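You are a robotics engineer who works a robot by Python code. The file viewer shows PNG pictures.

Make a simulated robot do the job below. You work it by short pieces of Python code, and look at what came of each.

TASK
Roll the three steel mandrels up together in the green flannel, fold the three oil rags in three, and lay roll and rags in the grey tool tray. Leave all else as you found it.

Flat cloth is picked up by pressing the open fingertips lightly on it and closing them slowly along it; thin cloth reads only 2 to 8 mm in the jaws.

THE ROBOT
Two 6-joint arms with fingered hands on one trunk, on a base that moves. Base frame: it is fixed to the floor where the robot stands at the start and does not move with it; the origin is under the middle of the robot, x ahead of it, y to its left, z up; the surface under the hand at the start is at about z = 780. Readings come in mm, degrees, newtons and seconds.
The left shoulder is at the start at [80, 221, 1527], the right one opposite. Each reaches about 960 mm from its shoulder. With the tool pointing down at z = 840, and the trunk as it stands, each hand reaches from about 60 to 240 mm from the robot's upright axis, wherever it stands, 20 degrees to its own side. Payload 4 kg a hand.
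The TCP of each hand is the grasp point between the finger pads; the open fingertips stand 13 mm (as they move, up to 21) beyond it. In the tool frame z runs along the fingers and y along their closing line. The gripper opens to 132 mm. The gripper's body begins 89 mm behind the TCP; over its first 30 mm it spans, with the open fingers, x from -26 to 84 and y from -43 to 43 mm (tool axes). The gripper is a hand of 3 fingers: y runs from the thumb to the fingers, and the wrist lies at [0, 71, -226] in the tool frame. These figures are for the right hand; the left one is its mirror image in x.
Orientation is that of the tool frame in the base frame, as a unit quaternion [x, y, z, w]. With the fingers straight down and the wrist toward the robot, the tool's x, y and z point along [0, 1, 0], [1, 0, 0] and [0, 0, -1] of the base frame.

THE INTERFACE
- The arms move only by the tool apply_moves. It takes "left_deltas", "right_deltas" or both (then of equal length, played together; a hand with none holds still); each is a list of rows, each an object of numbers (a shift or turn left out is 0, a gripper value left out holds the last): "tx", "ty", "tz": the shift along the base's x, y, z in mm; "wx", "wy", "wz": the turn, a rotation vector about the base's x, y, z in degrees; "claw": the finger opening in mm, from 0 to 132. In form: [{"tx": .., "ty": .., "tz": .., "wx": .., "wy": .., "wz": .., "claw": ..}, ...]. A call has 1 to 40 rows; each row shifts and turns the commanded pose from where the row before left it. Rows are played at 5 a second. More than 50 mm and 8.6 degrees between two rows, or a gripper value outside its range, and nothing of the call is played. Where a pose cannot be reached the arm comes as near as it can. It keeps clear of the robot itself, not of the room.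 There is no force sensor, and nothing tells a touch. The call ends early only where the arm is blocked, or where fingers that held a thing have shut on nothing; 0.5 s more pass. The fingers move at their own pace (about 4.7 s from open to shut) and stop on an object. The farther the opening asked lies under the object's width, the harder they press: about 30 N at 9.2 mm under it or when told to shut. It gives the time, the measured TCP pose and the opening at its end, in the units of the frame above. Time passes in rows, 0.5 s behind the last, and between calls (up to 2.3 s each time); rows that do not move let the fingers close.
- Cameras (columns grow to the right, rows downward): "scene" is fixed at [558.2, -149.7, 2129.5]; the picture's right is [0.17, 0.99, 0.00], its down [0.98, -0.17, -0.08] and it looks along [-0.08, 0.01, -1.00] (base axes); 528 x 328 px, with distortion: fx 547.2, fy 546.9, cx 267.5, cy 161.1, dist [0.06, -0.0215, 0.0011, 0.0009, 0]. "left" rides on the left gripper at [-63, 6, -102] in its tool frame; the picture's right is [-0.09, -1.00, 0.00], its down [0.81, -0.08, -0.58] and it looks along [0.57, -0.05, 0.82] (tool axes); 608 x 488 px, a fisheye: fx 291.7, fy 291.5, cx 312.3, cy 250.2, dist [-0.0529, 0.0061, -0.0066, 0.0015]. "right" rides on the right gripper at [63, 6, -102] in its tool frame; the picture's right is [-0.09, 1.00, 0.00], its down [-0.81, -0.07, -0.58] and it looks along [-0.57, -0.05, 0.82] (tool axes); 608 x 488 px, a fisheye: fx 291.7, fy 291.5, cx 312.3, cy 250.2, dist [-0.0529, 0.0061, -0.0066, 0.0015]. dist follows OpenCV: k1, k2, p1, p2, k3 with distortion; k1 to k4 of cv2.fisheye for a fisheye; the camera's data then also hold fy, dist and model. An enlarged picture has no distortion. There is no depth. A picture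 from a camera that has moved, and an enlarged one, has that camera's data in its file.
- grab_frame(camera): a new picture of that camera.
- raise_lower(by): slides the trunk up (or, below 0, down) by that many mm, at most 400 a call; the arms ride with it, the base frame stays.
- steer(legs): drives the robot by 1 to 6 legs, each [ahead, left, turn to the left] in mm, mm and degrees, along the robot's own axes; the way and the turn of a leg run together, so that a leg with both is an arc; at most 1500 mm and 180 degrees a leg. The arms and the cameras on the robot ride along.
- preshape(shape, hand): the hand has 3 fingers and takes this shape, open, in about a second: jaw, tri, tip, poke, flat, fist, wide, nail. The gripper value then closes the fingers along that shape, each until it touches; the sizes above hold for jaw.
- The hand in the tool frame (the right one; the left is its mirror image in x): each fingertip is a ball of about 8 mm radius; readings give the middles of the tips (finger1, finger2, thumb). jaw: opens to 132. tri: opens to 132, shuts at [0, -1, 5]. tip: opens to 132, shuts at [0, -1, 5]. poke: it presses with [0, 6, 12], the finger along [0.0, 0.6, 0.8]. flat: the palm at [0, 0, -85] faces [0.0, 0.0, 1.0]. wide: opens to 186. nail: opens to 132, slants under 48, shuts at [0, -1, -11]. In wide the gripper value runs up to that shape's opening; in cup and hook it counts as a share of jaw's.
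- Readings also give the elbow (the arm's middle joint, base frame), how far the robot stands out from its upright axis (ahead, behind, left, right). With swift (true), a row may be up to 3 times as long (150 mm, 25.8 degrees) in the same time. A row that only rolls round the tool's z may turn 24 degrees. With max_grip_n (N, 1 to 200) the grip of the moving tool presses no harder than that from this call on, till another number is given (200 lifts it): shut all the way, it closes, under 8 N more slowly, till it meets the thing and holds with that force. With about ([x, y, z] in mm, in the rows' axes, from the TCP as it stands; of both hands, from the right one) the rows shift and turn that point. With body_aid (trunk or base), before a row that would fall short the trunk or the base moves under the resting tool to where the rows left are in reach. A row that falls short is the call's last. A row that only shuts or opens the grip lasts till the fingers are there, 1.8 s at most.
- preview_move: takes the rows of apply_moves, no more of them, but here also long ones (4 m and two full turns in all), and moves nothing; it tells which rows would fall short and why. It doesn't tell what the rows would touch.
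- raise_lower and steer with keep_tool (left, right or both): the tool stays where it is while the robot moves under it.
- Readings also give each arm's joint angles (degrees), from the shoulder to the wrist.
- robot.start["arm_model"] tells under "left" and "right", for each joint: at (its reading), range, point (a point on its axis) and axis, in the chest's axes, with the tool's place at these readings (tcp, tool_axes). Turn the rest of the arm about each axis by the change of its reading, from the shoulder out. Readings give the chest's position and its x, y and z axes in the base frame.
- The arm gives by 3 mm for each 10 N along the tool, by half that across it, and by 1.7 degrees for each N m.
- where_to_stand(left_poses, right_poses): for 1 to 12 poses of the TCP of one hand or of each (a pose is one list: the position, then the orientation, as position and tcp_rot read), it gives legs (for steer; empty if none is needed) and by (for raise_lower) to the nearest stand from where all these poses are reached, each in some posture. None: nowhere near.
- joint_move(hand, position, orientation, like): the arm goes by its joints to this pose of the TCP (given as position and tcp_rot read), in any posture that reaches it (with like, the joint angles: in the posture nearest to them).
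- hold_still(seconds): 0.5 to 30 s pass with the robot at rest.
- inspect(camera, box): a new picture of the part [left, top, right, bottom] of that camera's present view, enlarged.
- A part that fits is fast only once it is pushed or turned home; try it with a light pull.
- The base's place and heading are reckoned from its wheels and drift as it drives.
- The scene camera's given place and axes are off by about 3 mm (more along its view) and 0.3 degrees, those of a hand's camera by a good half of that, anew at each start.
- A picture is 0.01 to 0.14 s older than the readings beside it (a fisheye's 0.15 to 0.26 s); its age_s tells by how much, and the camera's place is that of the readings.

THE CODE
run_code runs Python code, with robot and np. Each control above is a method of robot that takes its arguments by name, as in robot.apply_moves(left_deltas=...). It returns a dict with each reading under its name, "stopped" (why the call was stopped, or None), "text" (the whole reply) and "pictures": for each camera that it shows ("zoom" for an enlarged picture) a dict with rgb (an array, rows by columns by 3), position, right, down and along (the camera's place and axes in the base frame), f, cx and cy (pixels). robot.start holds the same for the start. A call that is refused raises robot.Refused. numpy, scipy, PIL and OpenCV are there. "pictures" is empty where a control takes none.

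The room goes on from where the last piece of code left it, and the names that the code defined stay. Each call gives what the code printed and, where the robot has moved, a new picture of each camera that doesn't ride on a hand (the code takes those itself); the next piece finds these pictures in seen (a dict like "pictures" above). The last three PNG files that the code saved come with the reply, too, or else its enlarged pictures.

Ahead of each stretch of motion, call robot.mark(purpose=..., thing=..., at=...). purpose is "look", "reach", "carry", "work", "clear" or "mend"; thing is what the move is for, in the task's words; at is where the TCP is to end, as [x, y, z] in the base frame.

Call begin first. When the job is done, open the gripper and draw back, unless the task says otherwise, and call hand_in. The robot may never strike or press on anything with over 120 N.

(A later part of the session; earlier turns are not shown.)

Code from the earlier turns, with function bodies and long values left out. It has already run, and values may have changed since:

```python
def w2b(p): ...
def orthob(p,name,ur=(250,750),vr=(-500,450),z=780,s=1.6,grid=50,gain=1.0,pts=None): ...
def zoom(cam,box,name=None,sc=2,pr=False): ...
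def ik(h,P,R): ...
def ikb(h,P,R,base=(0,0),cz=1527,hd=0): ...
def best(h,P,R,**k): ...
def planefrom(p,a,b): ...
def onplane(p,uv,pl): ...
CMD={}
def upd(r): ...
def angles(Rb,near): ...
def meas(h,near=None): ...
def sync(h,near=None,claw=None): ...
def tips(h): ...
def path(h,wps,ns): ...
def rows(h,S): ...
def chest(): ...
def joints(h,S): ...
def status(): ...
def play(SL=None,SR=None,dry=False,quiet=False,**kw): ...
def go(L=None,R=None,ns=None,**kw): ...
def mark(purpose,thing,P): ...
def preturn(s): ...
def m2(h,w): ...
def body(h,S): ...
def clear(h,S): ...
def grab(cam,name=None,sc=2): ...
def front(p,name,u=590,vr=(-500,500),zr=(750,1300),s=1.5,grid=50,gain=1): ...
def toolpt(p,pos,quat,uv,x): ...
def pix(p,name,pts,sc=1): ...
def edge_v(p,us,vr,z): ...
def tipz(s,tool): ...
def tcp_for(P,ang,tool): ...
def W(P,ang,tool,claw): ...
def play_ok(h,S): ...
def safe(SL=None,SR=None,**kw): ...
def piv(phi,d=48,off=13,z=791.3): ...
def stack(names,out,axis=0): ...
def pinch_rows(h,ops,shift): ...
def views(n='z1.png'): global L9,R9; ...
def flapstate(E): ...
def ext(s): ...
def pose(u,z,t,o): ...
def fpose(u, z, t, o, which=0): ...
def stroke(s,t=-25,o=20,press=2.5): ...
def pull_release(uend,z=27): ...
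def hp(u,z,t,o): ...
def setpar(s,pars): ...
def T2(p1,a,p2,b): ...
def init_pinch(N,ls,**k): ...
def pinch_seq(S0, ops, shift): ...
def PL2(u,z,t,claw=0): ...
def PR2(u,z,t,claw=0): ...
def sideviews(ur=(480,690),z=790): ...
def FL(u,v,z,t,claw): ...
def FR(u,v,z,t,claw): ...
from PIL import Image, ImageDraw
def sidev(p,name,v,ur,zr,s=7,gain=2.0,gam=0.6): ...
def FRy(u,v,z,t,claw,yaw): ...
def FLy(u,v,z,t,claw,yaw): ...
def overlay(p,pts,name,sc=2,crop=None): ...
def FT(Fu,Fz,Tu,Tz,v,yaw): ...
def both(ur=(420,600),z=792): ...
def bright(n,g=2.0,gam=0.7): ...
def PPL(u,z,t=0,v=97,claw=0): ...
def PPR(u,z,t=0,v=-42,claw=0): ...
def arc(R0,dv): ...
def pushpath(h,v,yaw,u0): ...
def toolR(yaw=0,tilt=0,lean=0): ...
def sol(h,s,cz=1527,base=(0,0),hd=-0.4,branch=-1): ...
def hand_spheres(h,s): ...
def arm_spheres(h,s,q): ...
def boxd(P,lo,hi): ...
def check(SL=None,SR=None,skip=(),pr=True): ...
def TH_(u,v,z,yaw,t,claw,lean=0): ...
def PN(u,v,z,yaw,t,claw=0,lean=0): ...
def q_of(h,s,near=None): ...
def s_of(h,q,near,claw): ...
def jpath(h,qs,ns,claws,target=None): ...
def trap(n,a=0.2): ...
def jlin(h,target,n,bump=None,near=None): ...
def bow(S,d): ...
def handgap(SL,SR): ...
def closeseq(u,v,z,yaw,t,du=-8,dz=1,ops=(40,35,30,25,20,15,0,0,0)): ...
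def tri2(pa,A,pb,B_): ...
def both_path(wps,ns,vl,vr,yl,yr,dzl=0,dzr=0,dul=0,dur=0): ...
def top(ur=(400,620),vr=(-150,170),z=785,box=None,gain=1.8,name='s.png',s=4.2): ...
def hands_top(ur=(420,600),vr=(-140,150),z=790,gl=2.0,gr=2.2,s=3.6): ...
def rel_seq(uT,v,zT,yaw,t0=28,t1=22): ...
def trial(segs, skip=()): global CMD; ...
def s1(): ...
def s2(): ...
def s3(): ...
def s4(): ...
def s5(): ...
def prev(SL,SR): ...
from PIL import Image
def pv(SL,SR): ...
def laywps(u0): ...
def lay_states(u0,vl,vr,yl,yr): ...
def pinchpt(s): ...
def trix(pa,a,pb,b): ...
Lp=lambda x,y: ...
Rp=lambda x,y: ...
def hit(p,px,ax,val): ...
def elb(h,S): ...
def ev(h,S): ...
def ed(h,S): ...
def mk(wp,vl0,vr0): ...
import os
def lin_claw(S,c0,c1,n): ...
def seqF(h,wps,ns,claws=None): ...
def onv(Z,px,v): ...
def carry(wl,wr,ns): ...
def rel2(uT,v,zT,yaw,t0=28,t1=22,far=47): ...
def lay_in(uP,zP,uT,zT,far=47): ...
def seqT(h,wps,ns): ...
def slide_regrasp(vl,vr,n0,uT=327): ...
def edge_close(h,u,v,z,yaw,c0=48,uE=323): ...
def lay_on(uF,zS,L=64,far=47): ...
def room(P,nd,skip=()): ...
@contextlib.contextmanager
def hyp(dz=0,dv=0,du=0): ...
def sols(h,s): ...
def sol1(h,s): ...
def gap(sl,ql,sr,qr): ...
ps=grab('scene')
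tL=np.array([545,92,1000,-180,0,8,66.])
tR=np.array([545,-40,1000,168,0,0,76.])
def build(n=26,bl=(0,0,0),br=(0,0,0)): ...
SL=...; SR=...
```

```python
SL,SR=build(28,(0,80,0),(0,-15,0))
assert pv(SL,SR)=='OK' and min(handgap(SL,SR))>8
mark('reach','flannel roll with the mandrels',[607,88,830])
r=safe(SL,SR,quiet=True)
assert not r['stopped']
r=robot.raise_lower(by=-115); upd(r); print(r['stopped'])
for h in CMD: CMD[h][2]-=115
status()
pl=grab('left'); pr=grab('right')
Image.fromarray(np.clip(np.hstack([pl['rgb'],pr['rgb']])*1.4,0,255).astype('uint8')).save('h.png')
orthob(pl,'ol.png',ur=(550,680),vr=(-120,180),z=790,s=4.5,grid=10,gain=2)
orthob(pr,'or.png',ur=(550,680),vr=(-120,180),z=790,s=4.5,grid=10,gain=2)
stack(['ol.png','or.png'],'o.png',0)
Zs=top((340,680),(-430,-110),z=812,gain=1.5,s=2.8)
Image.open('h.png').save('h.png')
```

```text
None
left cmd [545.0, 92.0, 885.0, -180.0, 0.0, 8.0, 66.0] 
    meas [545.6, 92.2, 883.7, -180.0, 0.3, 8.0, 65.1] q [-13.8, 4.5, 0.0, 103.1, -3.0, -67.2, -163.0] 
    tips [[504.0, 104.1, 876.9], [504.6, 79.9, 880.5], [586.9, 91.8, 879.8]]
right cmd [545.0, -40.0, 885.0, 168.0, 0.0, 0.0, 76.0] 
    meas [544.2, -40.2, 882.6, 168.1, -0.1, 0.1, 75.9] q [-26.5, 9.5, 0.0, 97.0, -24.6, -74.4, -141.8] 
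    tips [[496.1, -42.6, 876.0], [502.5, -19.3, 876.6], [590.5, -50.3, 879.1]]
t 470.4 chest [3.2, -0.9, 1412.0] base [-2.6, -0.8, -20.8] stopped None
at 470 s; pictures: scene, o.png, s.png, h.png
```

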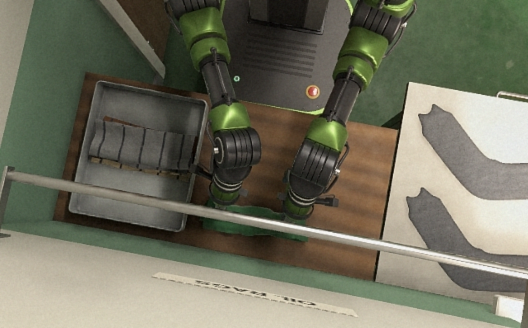

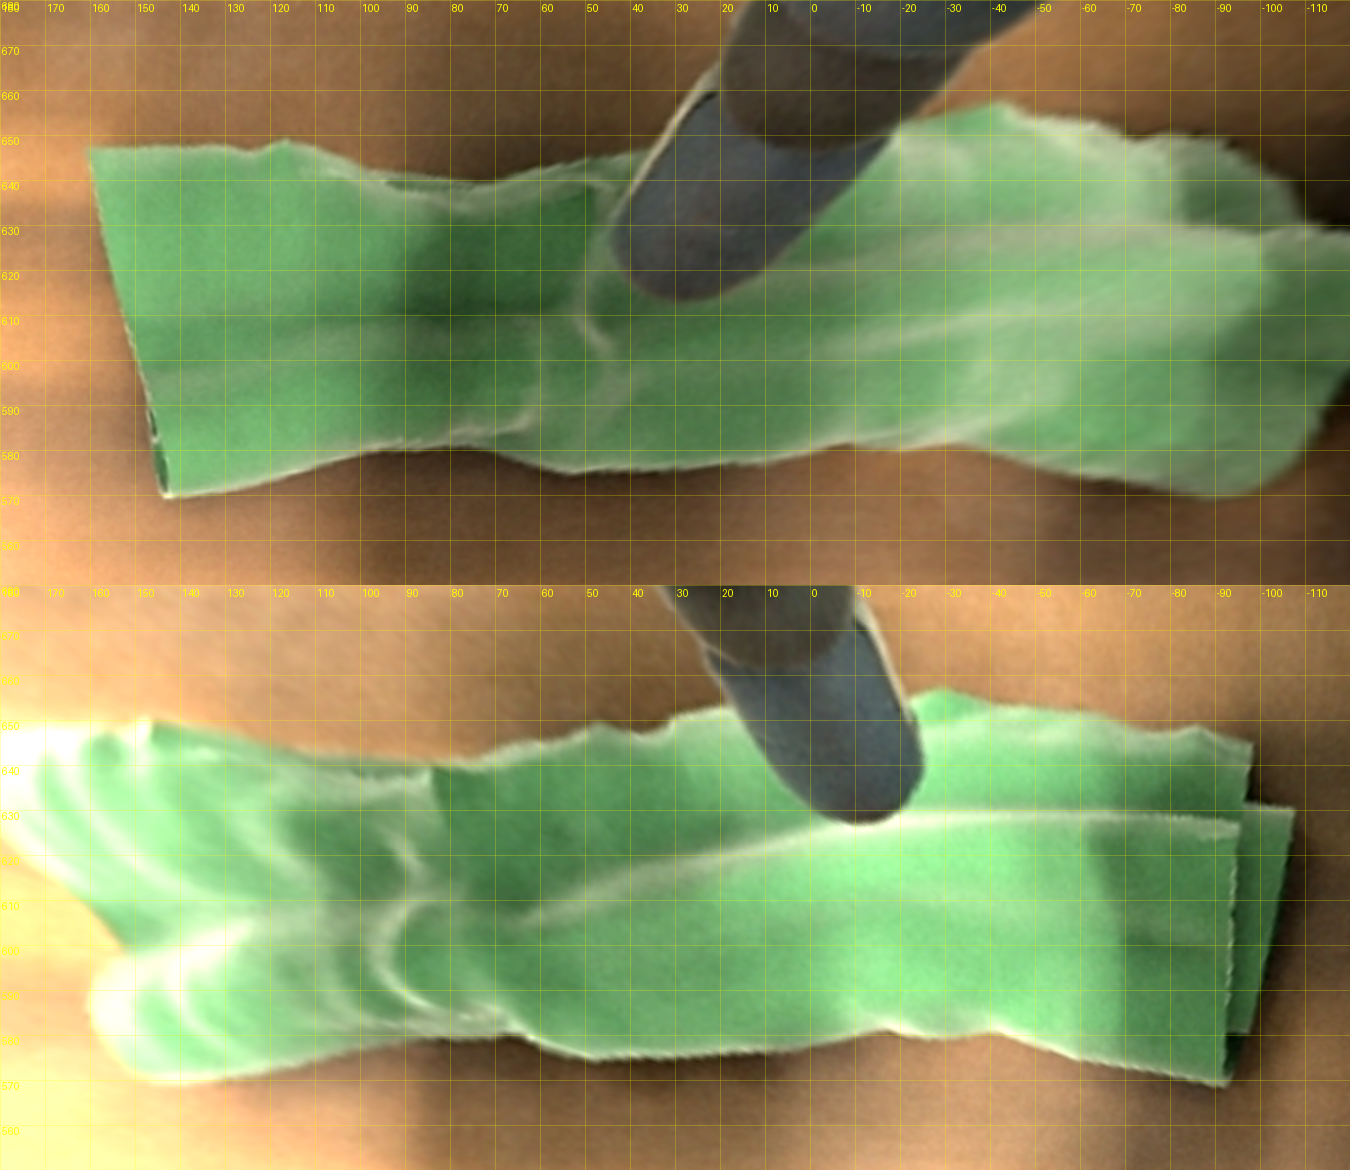

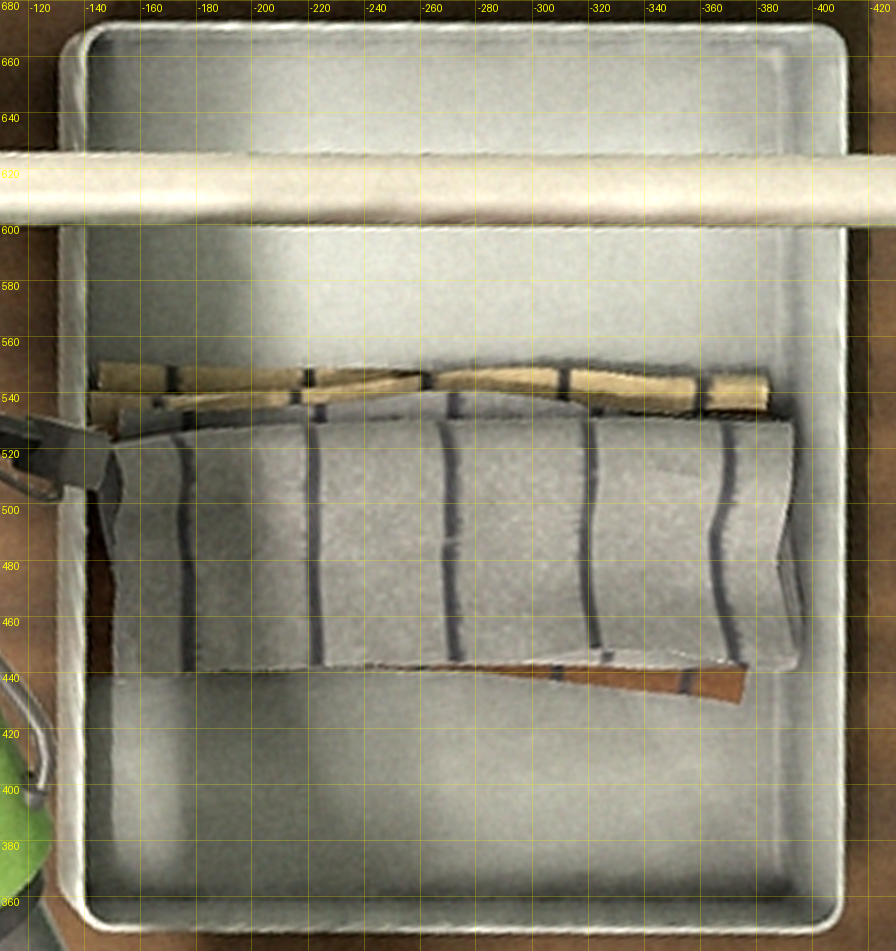

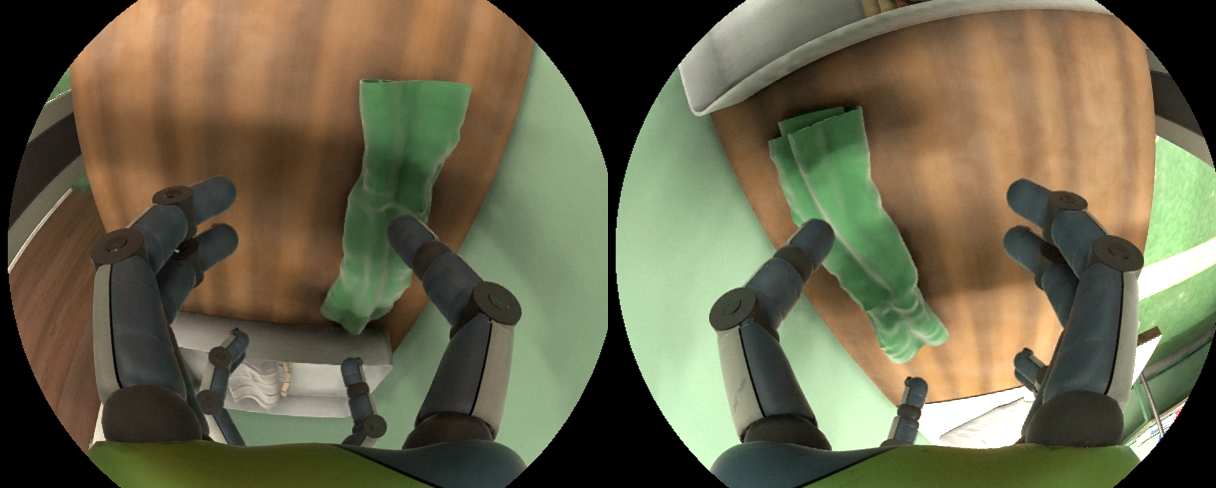

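```python
Za=zoom('left',[290,60,490,350],'z1.png',1.7); Zb=zoom('right',[130,90,370,380],'z2.png',1.7)
print(np.round(w2b(Za['position'])),np.round(w2b(Zb['position'])))
```

```text
[541. 169. 976.] [ 525. -100.  984.]
at 470 s; pictures: z1.png, z2.png
```

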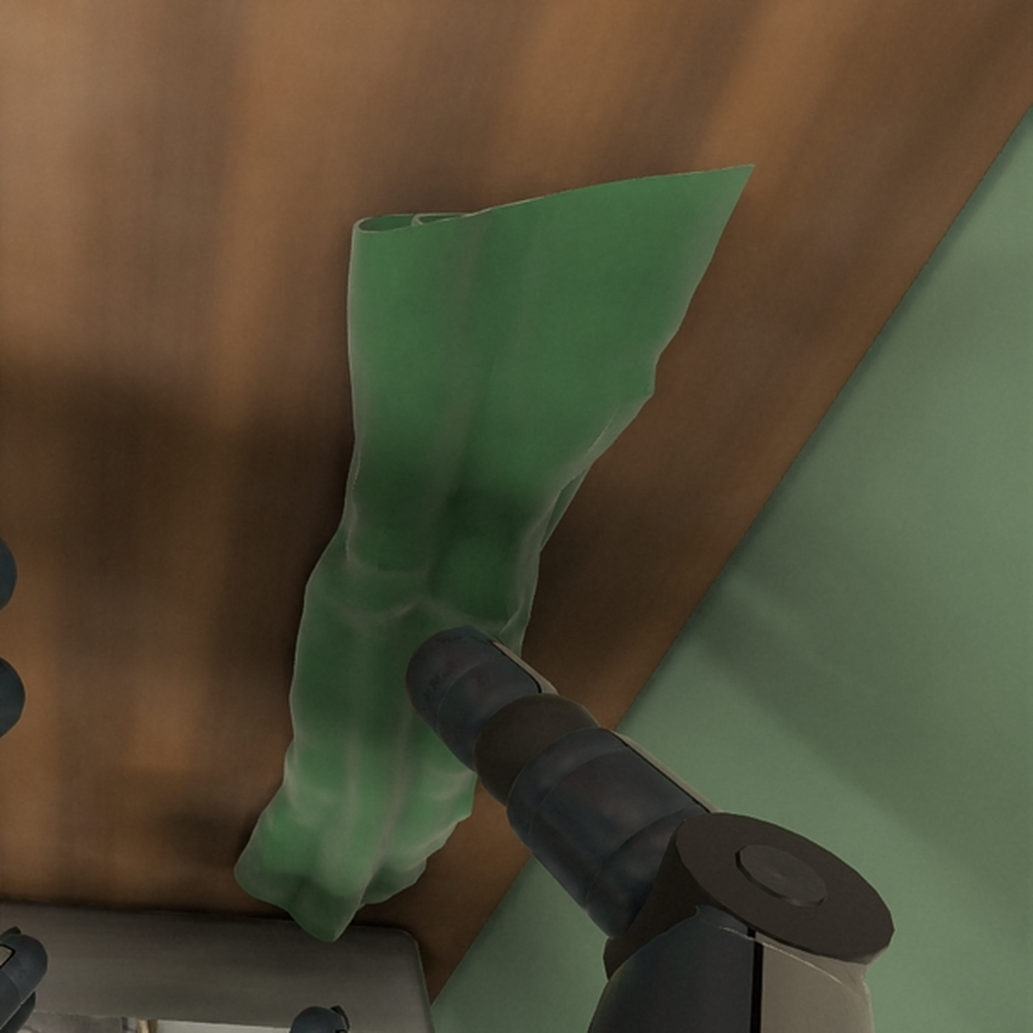

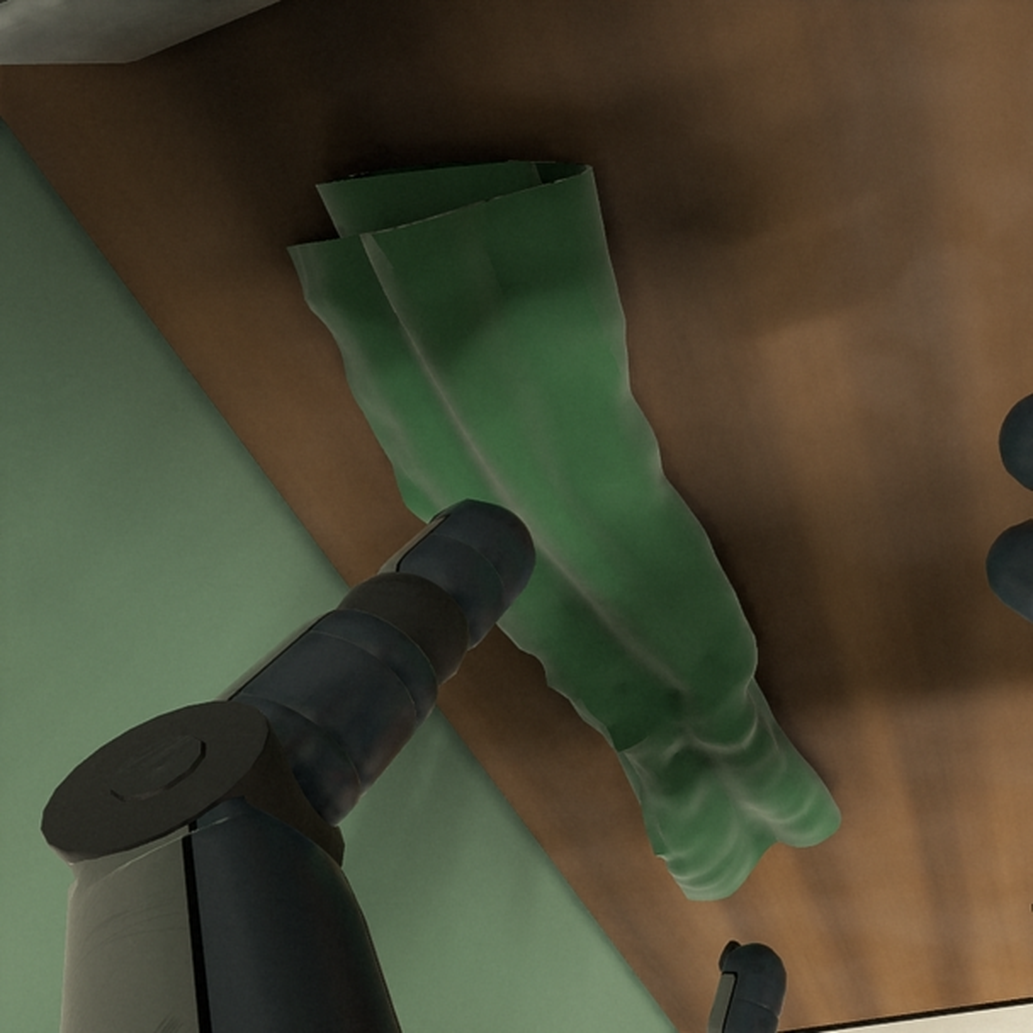

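```python
def RS(h,uF,v,z,claw,t=1):
    yaw,lean=((-180,8) if h=='left' else (168,0))
    s=W((uF,v,z),(yaw,t,lean),(0,claw/2+8,5),claw); s[2]=z; return s
gL=RS('left',569,87,796.8,68); gR=RS('right',567,-31,797.3,64)
print(np.round(gL,1),np.round(gR,1))
up=np.array([0,0,1,0,0,0,0.])
SL=path('left',[gL+up*38-np.array([4,0,0,0,0,0,0]),gL+up*10,gL],[5,2,2]); SR=path('right',[gR+up*38-np.array([4,0,0,0,0,0,0]),gR+up*10,gR],[5,2,2])
SL[:,6]=68; SR[:,6]=np.maximum(64,76-4*np.arange(1,10))
o=check(SL,SR); print(pv(SL,SR)); assert pv(SL,SR)=='OK' and o['hands'][0]>5
mark('reach','flannel roll with the mandrels',SL[-1])
r=safe(SL,SR)
views()
```

```text
[ 611.1   87.6  796.8 -180.     1.     8.    68. ] [606.2 -39.3 797.3 168.    1.    0.   64. ]
left end q [-12, 15, 75, -2, -50, -164]
right end q [-23, 19, 69, -25, -58, -137]
left {'tips': (2, 8), 'wall': (17, 6), 'margin': (8, 8), '|q5|': (50, 8), '-dq': (-5, 3), 'minu': (418, 0)}
right {'tips': (3, 8), 'wall': (23, 6), 'trayL': (54, 8), 'margin': (30, 1), '|q5|': (58, 8), '-dq': (-5, 3), 'minu': (419, 0)}
hands (21, 4)
OK
left cmd [611.1, 87.6, 796.8, -180.0, 1.0, 8.0, 68.0] 
    meas [612.0, 87.7, 795.8, -179.9, 1.1, 8.2, 68.3] q [-12.2, 14.6, 0.0, 75.5, -2.0, -50.4, -164.0] 
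    tips [[569.9, 99.0, 789.7], [569.5, 75.1, 793.1], [654.7, 87.1, 790.7]]
right cmd [606.2, -39.3, 797.3, 168.0, 1.0, 0.0, 64.0] 
    meas [605.0, -40.1, 794.7, 168.1, 0.8, -0.0, 63.2] q [-23.1, 18.5, 0.0, 70.1, -25.4, -57.4, -137.2] 
    tips [[563.5, -43.7, 789.7], [569.2, -20.4, 790.4], [645.5, -48.5, 790.3]]
t 472.5 chest [3.5, -1.0, 1412.3] base [-2.6, -0.8, -20.8] stopped None
at 472 s; pictures: scene, z1.png, z2.png
```

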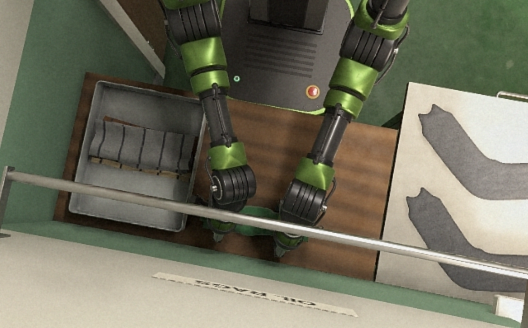

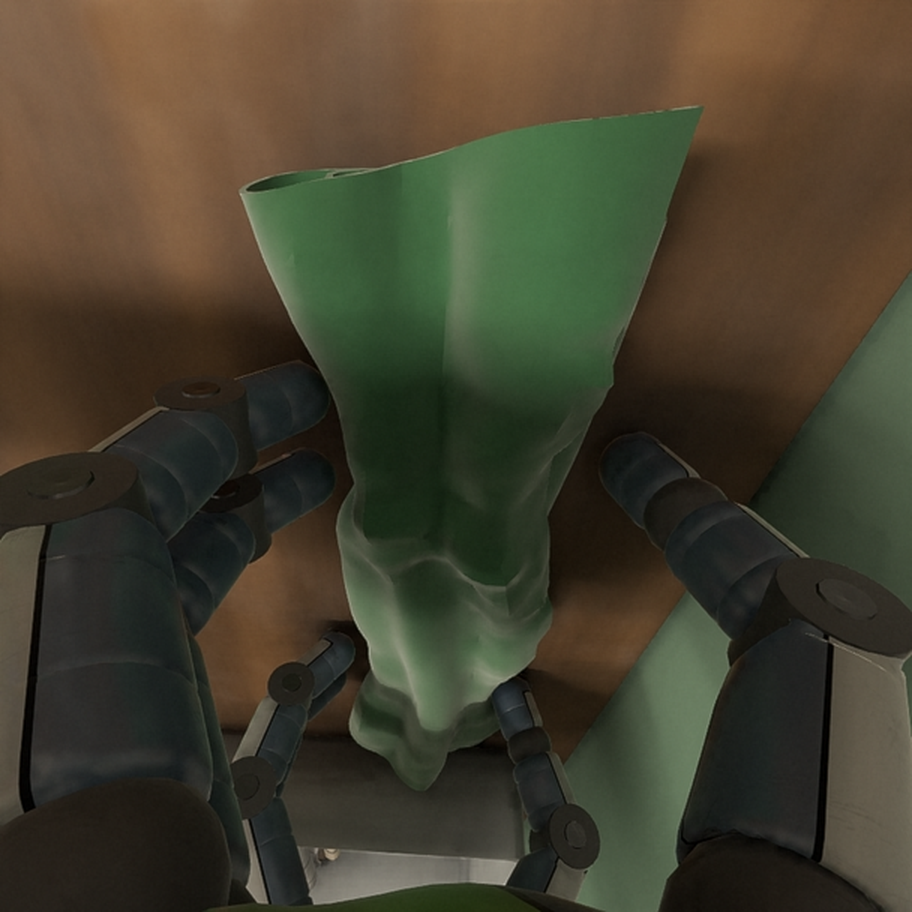

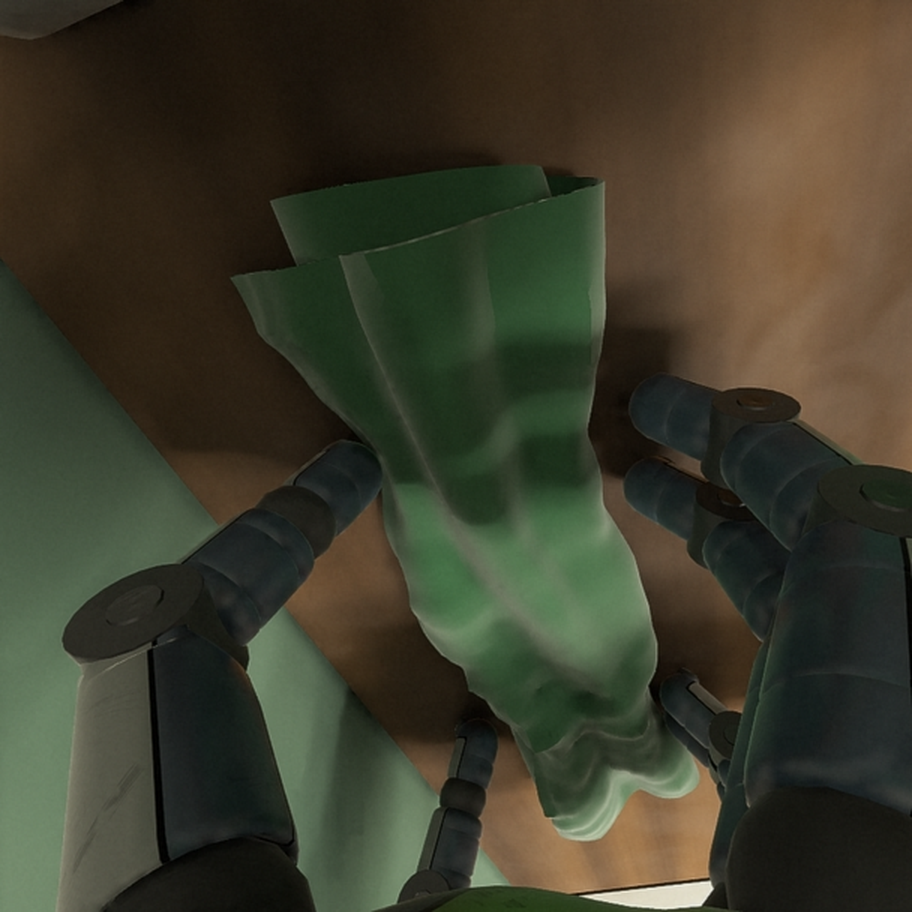

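```python
def close_to(h,uT,cs):
    s0=CMD[h].copy(); out=[]
    for i,c in enumerate(cs):
        s=s0.copy(); s[0]=s0[0]+(uT-s0[0])*min(1,(i+1)/5); s[6]=c; out.append(s)
    return np.array(out)
SL=close_to('left',604.5,[63,58,53,48,43,0,0,0]); SR=close_to('right',605.5,[60,56,52,48,43,0,0,0])
r=safe(SL,SR,max_grip_n=12)
views()
```

```text
left cmd [604.5, 87.6, 796.8, -180.0, 1.0, 8.0, 0.0] 
    meas [606.2, 87.7, 798.0, -180.0, 0.7, 8.3, 44.6] q [-12.3, 13.6, 0.0, 77.2, -2.0, -50.8, -164.0] 
    tips [[577.3, 99.7, 791.8], [576.1, 74.6, 794.6], [637.5, 87.2, 794.2]]
right cmd [605.5, -39.3, 797.3, 168.0, 1.0, 0.0, 0.0] 
    meas [605.2, -40.4, 796.6, 168.2, 0.9, -0.1, 40.5] q [-23.1, 18.6, 0.0, 70.2, -25.3, -57.5, -137.5] 
    tips [[578.9, -47.4, 793.5], [577.7, -23.1, 793.1], [631.0, -45.9, 793.0]]
t 474.5 chest [2.5, -1.0, 1412.3] base [-2.6, -0.8, -20.8] stopped None
at 475 s; pictures: scene, z1.png, z2.png
```

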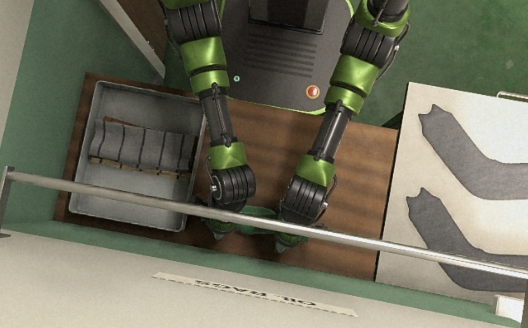

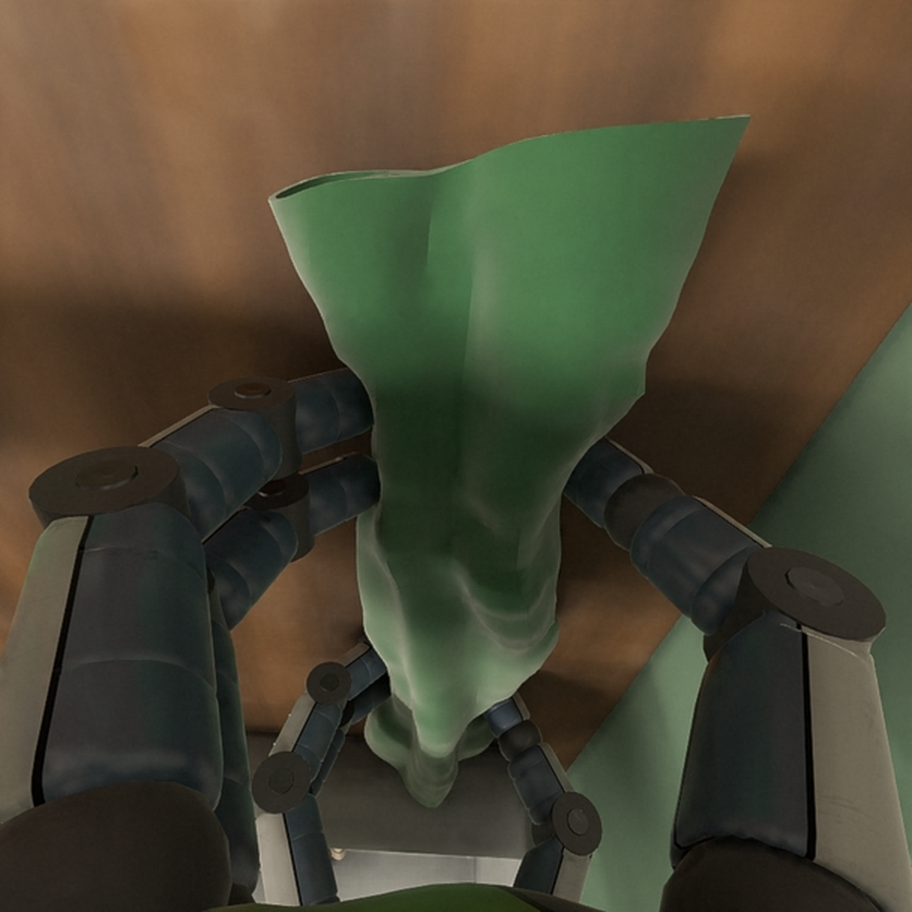

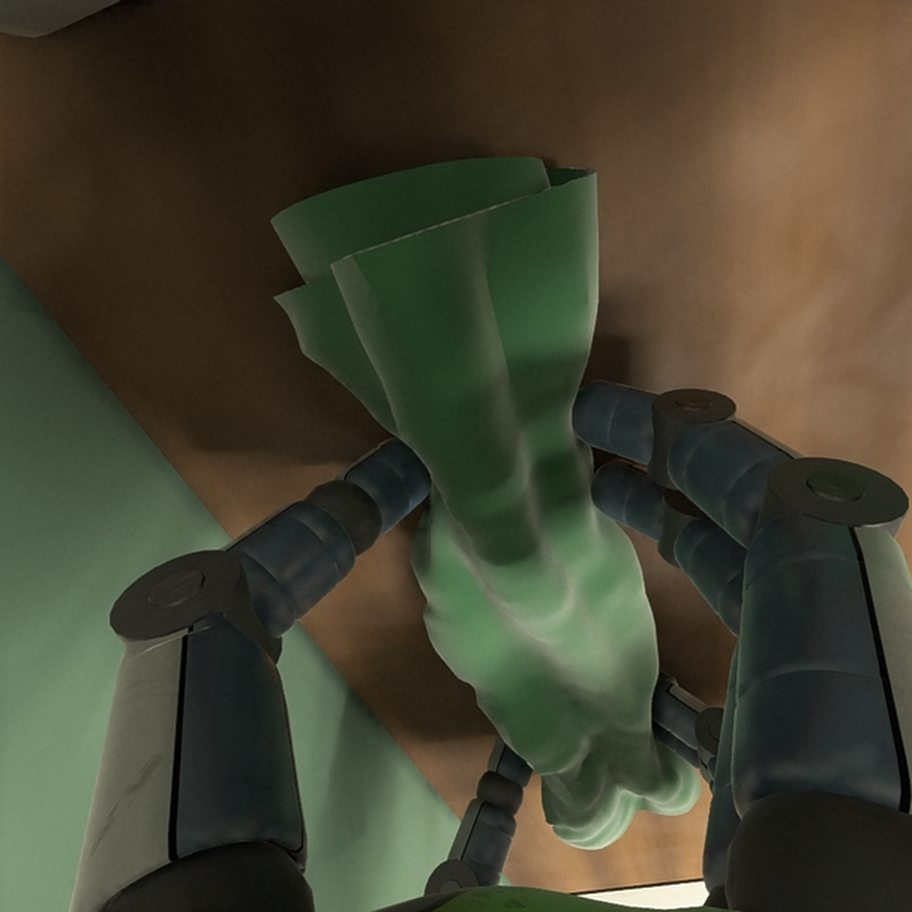

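```python
SL=np.array([CMD['left']+up*d for d in (3,7,11,15,17)]); SR=np.array([CMD['right']+up*d for d in (3,7,11,15,17)])
mark('carry','flannel roll with the mandrels',[597,-272,795])
r=safe(SL,SR)
views()
```

```text
left cmd [604.5, 87.6, 813.8, -180.0, 1.0, 8.0, 0.0] 
    meas [605.3, 87.8, 811.2, -179.8, 1.1, 8.2, 23.8] q [-12.4, 13.3, 0.0, 79.9, -2.1, -53.6, -163.9] 
    tips [[590.8, 98.9, 807.0], [591.1, 76.3, 810.6], [618.2, 87.8, 811.3]]
right cmd [605.5, -39.3, 814.3, 168.0, 1.0, 0.0, 0.0] 
    meas [604.7, -40.4, 810.6, 168.1, 0.9, -0.1, 18.6] q [-23.1, 18.2, 0.0, 73.3, -24.6, -60.0, -138.7] 
    tips [[591.5, -49.5, 808.0], [595.9, -26.6, 809.1], [613.6, -41.8, 810.6]]
t 476.2 chest [3.7, -1.1, 1412.1] base [-2.6, -0.8, -20.8] stopped None
at 477 s; pictures: scene, z1.png, z2.png
```

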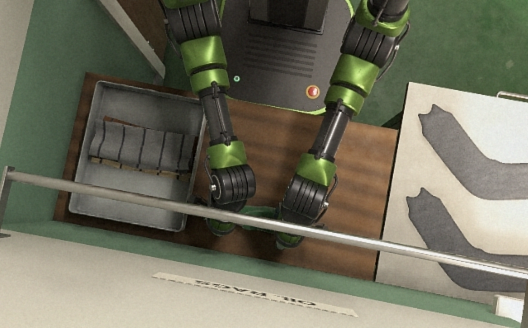

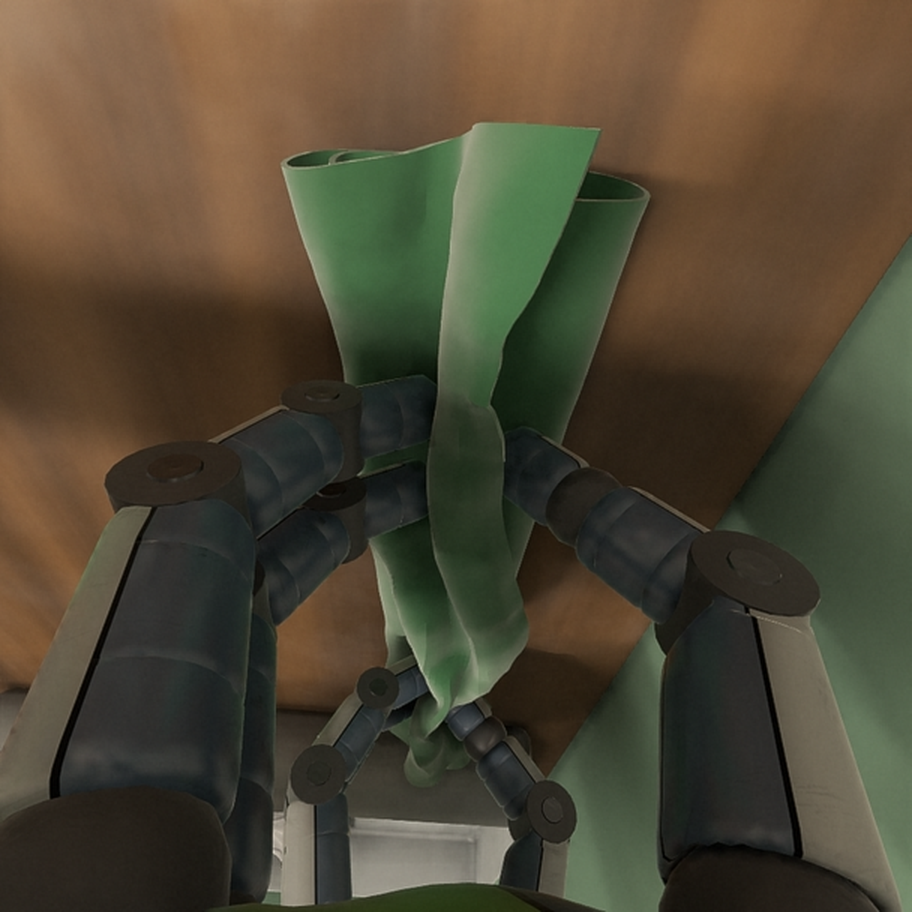

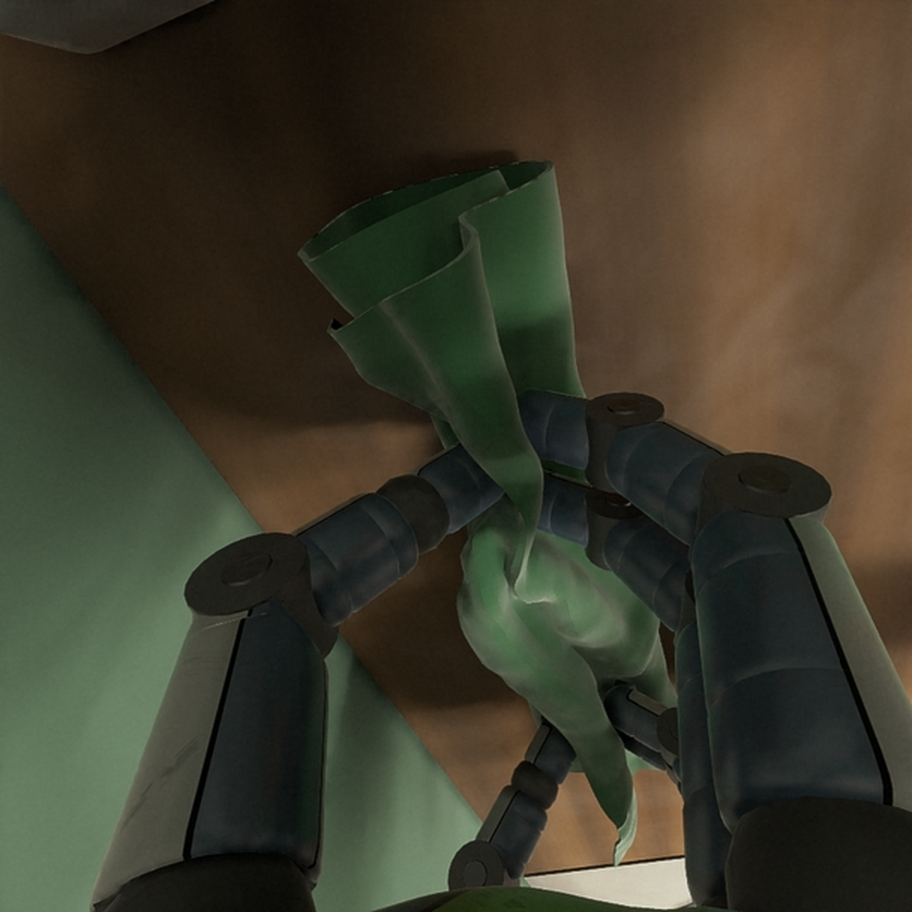

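```python
def bz(cam,box,name,g=1.8,sc=1.7):
    Z=zoom(cam,box); im=np.clip((Z['rgb']/255.)**0.8*255*g,0,255).astype('uint8'); I=Image.fromarray(im); I.resize((int(I.width*sc),int(I.height*sc)),Image.LANCZOS).save(name); return Z
Za=bz('left',[220,90,410,380],'z1.png'); Zb=bz('right',[210,100,410,400],'z2.png',2.2)
Zs=top((540,700),(-140,200),z=795,gain=1.8,s=4)
```

```text
at 477 s; pictures: z1.png, z2.png, s.png
```

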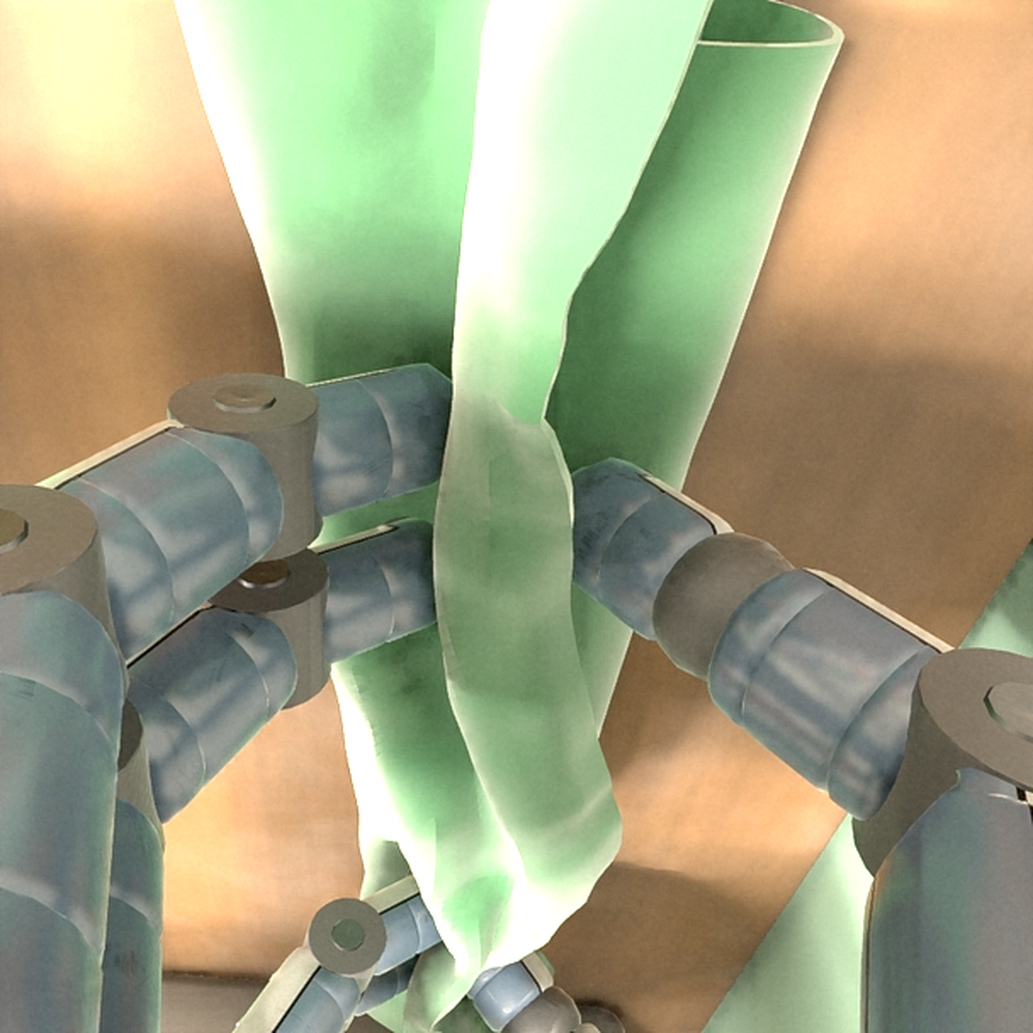

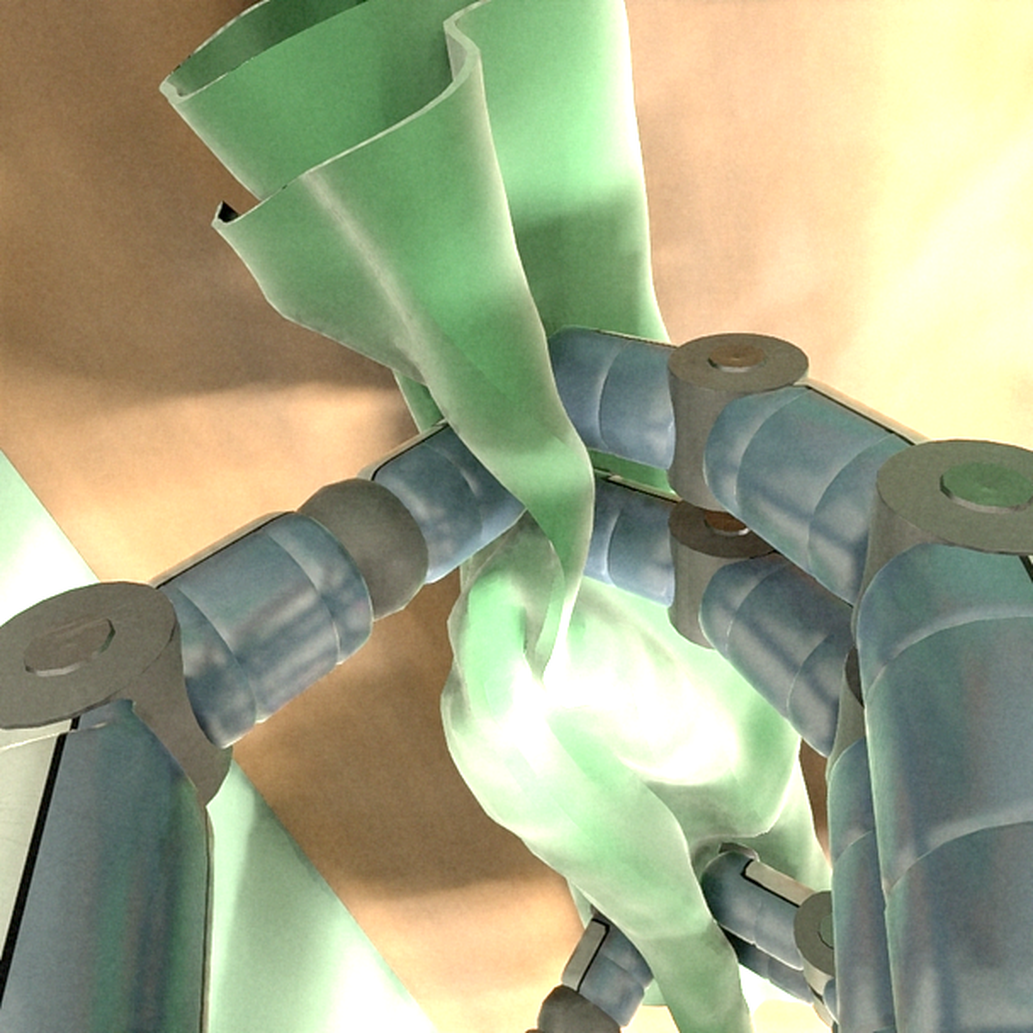

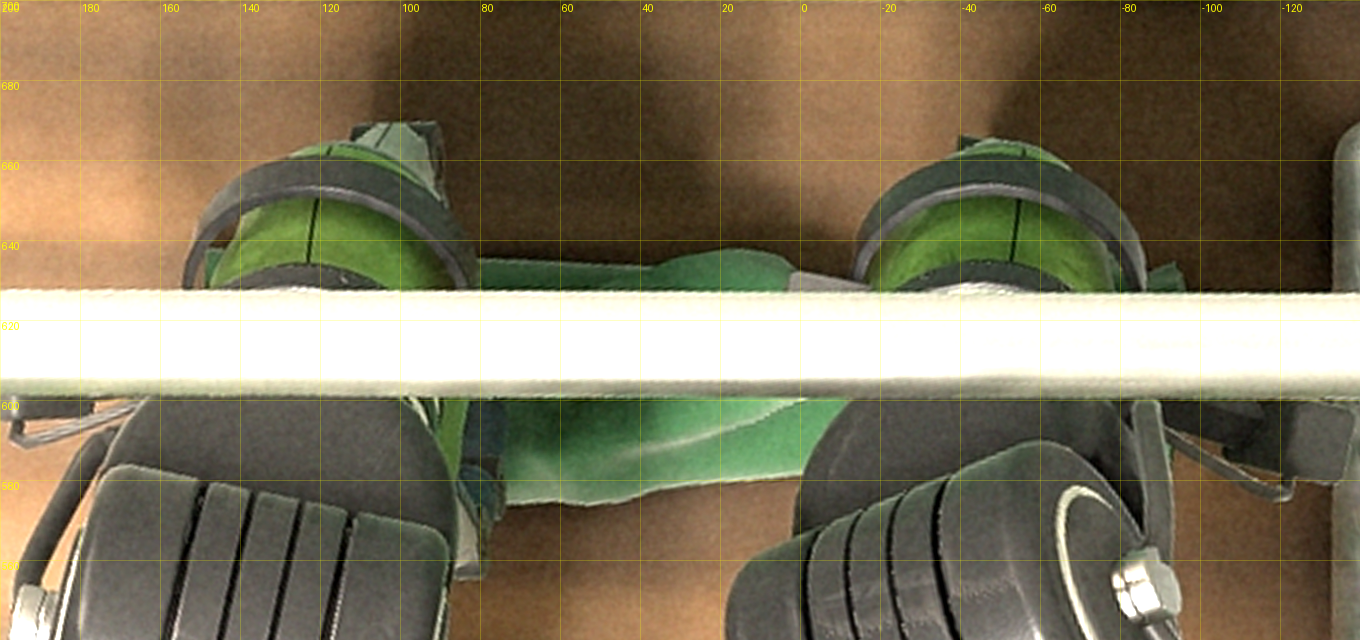

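```python
fs=sorted([f for f in os.listdir('pics') if f.endswith('_scene.png')],key=lambda f:int(f.split('_')[0]))
print(len(fs),fs[:3],fs[-3:])
sel=fs[::max(1,len(fs)//48)][:48]
tiles=[]
for f in sel:
    I=Image.open('pics/'+f).convert('RGB').crop((170,110,350,270)); I=Image.fromarray(np.clip(np.array(I)*1.5,0,255).astype('uint8')); ImageDraw.Draw(I).text((2,2),f[:-10],fill=(255,255,0)); tiles.append(np.array(I))
while len(tiles)%8: tiles.append(np.zeros_like(tiles[0]))
Image.fromarray(np.vstack([np.hstack(tiles[i:i+8]) for i in range(0,len(tiles),8)])).save('m.png')
```

```text
205 ['000_scene.png', '001_scene.png', '002_scene.png'] ['1093_scene.png', '1099_scene.png', '1102_scene.png']
at 477 s; pictures: m.png
```

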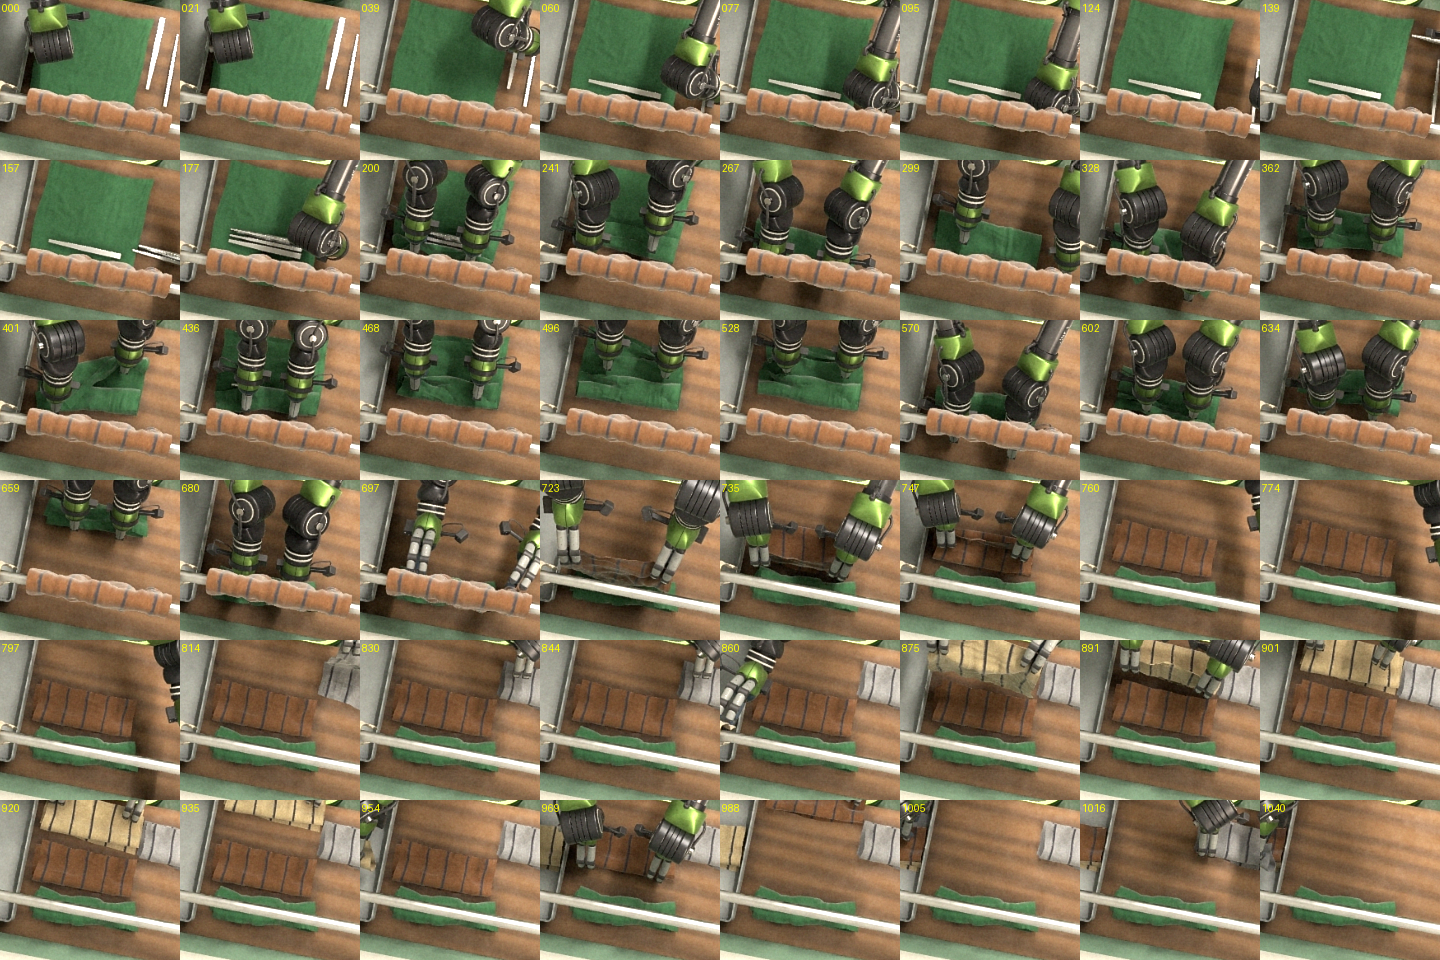

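```python
import json
fz=sorted([f for f in os.listdir('pics') if f.endswith('.png') and 165<=int(f.split('_')[0])<=215],key=lambda f:int(f.split('_')[0]))
tiles=[]
for f in fz:
    if 'scene' in f: continue
    I=Image.open('pics/'+f).convert('RGB'); I.thumbnail((240,200)); T=Image.new('RGB',(240,200)); T.paste(I,(0,0)); T=Image.fromarray(np.clip(np.array(T)*1.4,0,255).astype('uint8')); ImageDraw.Draw(T).text((2,2),f,fill=(255,255,0)); tiles.append(np.array(T))
while len(tiles)%7: tiles.append(np.zeros_like(tiles[0]))
Image.fromarray(np.vstack([np.hstack(tiles[i:i+7]) for i in range(0,len(tiles),7)])).save('m.png')
```

```text
at 477 s; pictures: m.png
```

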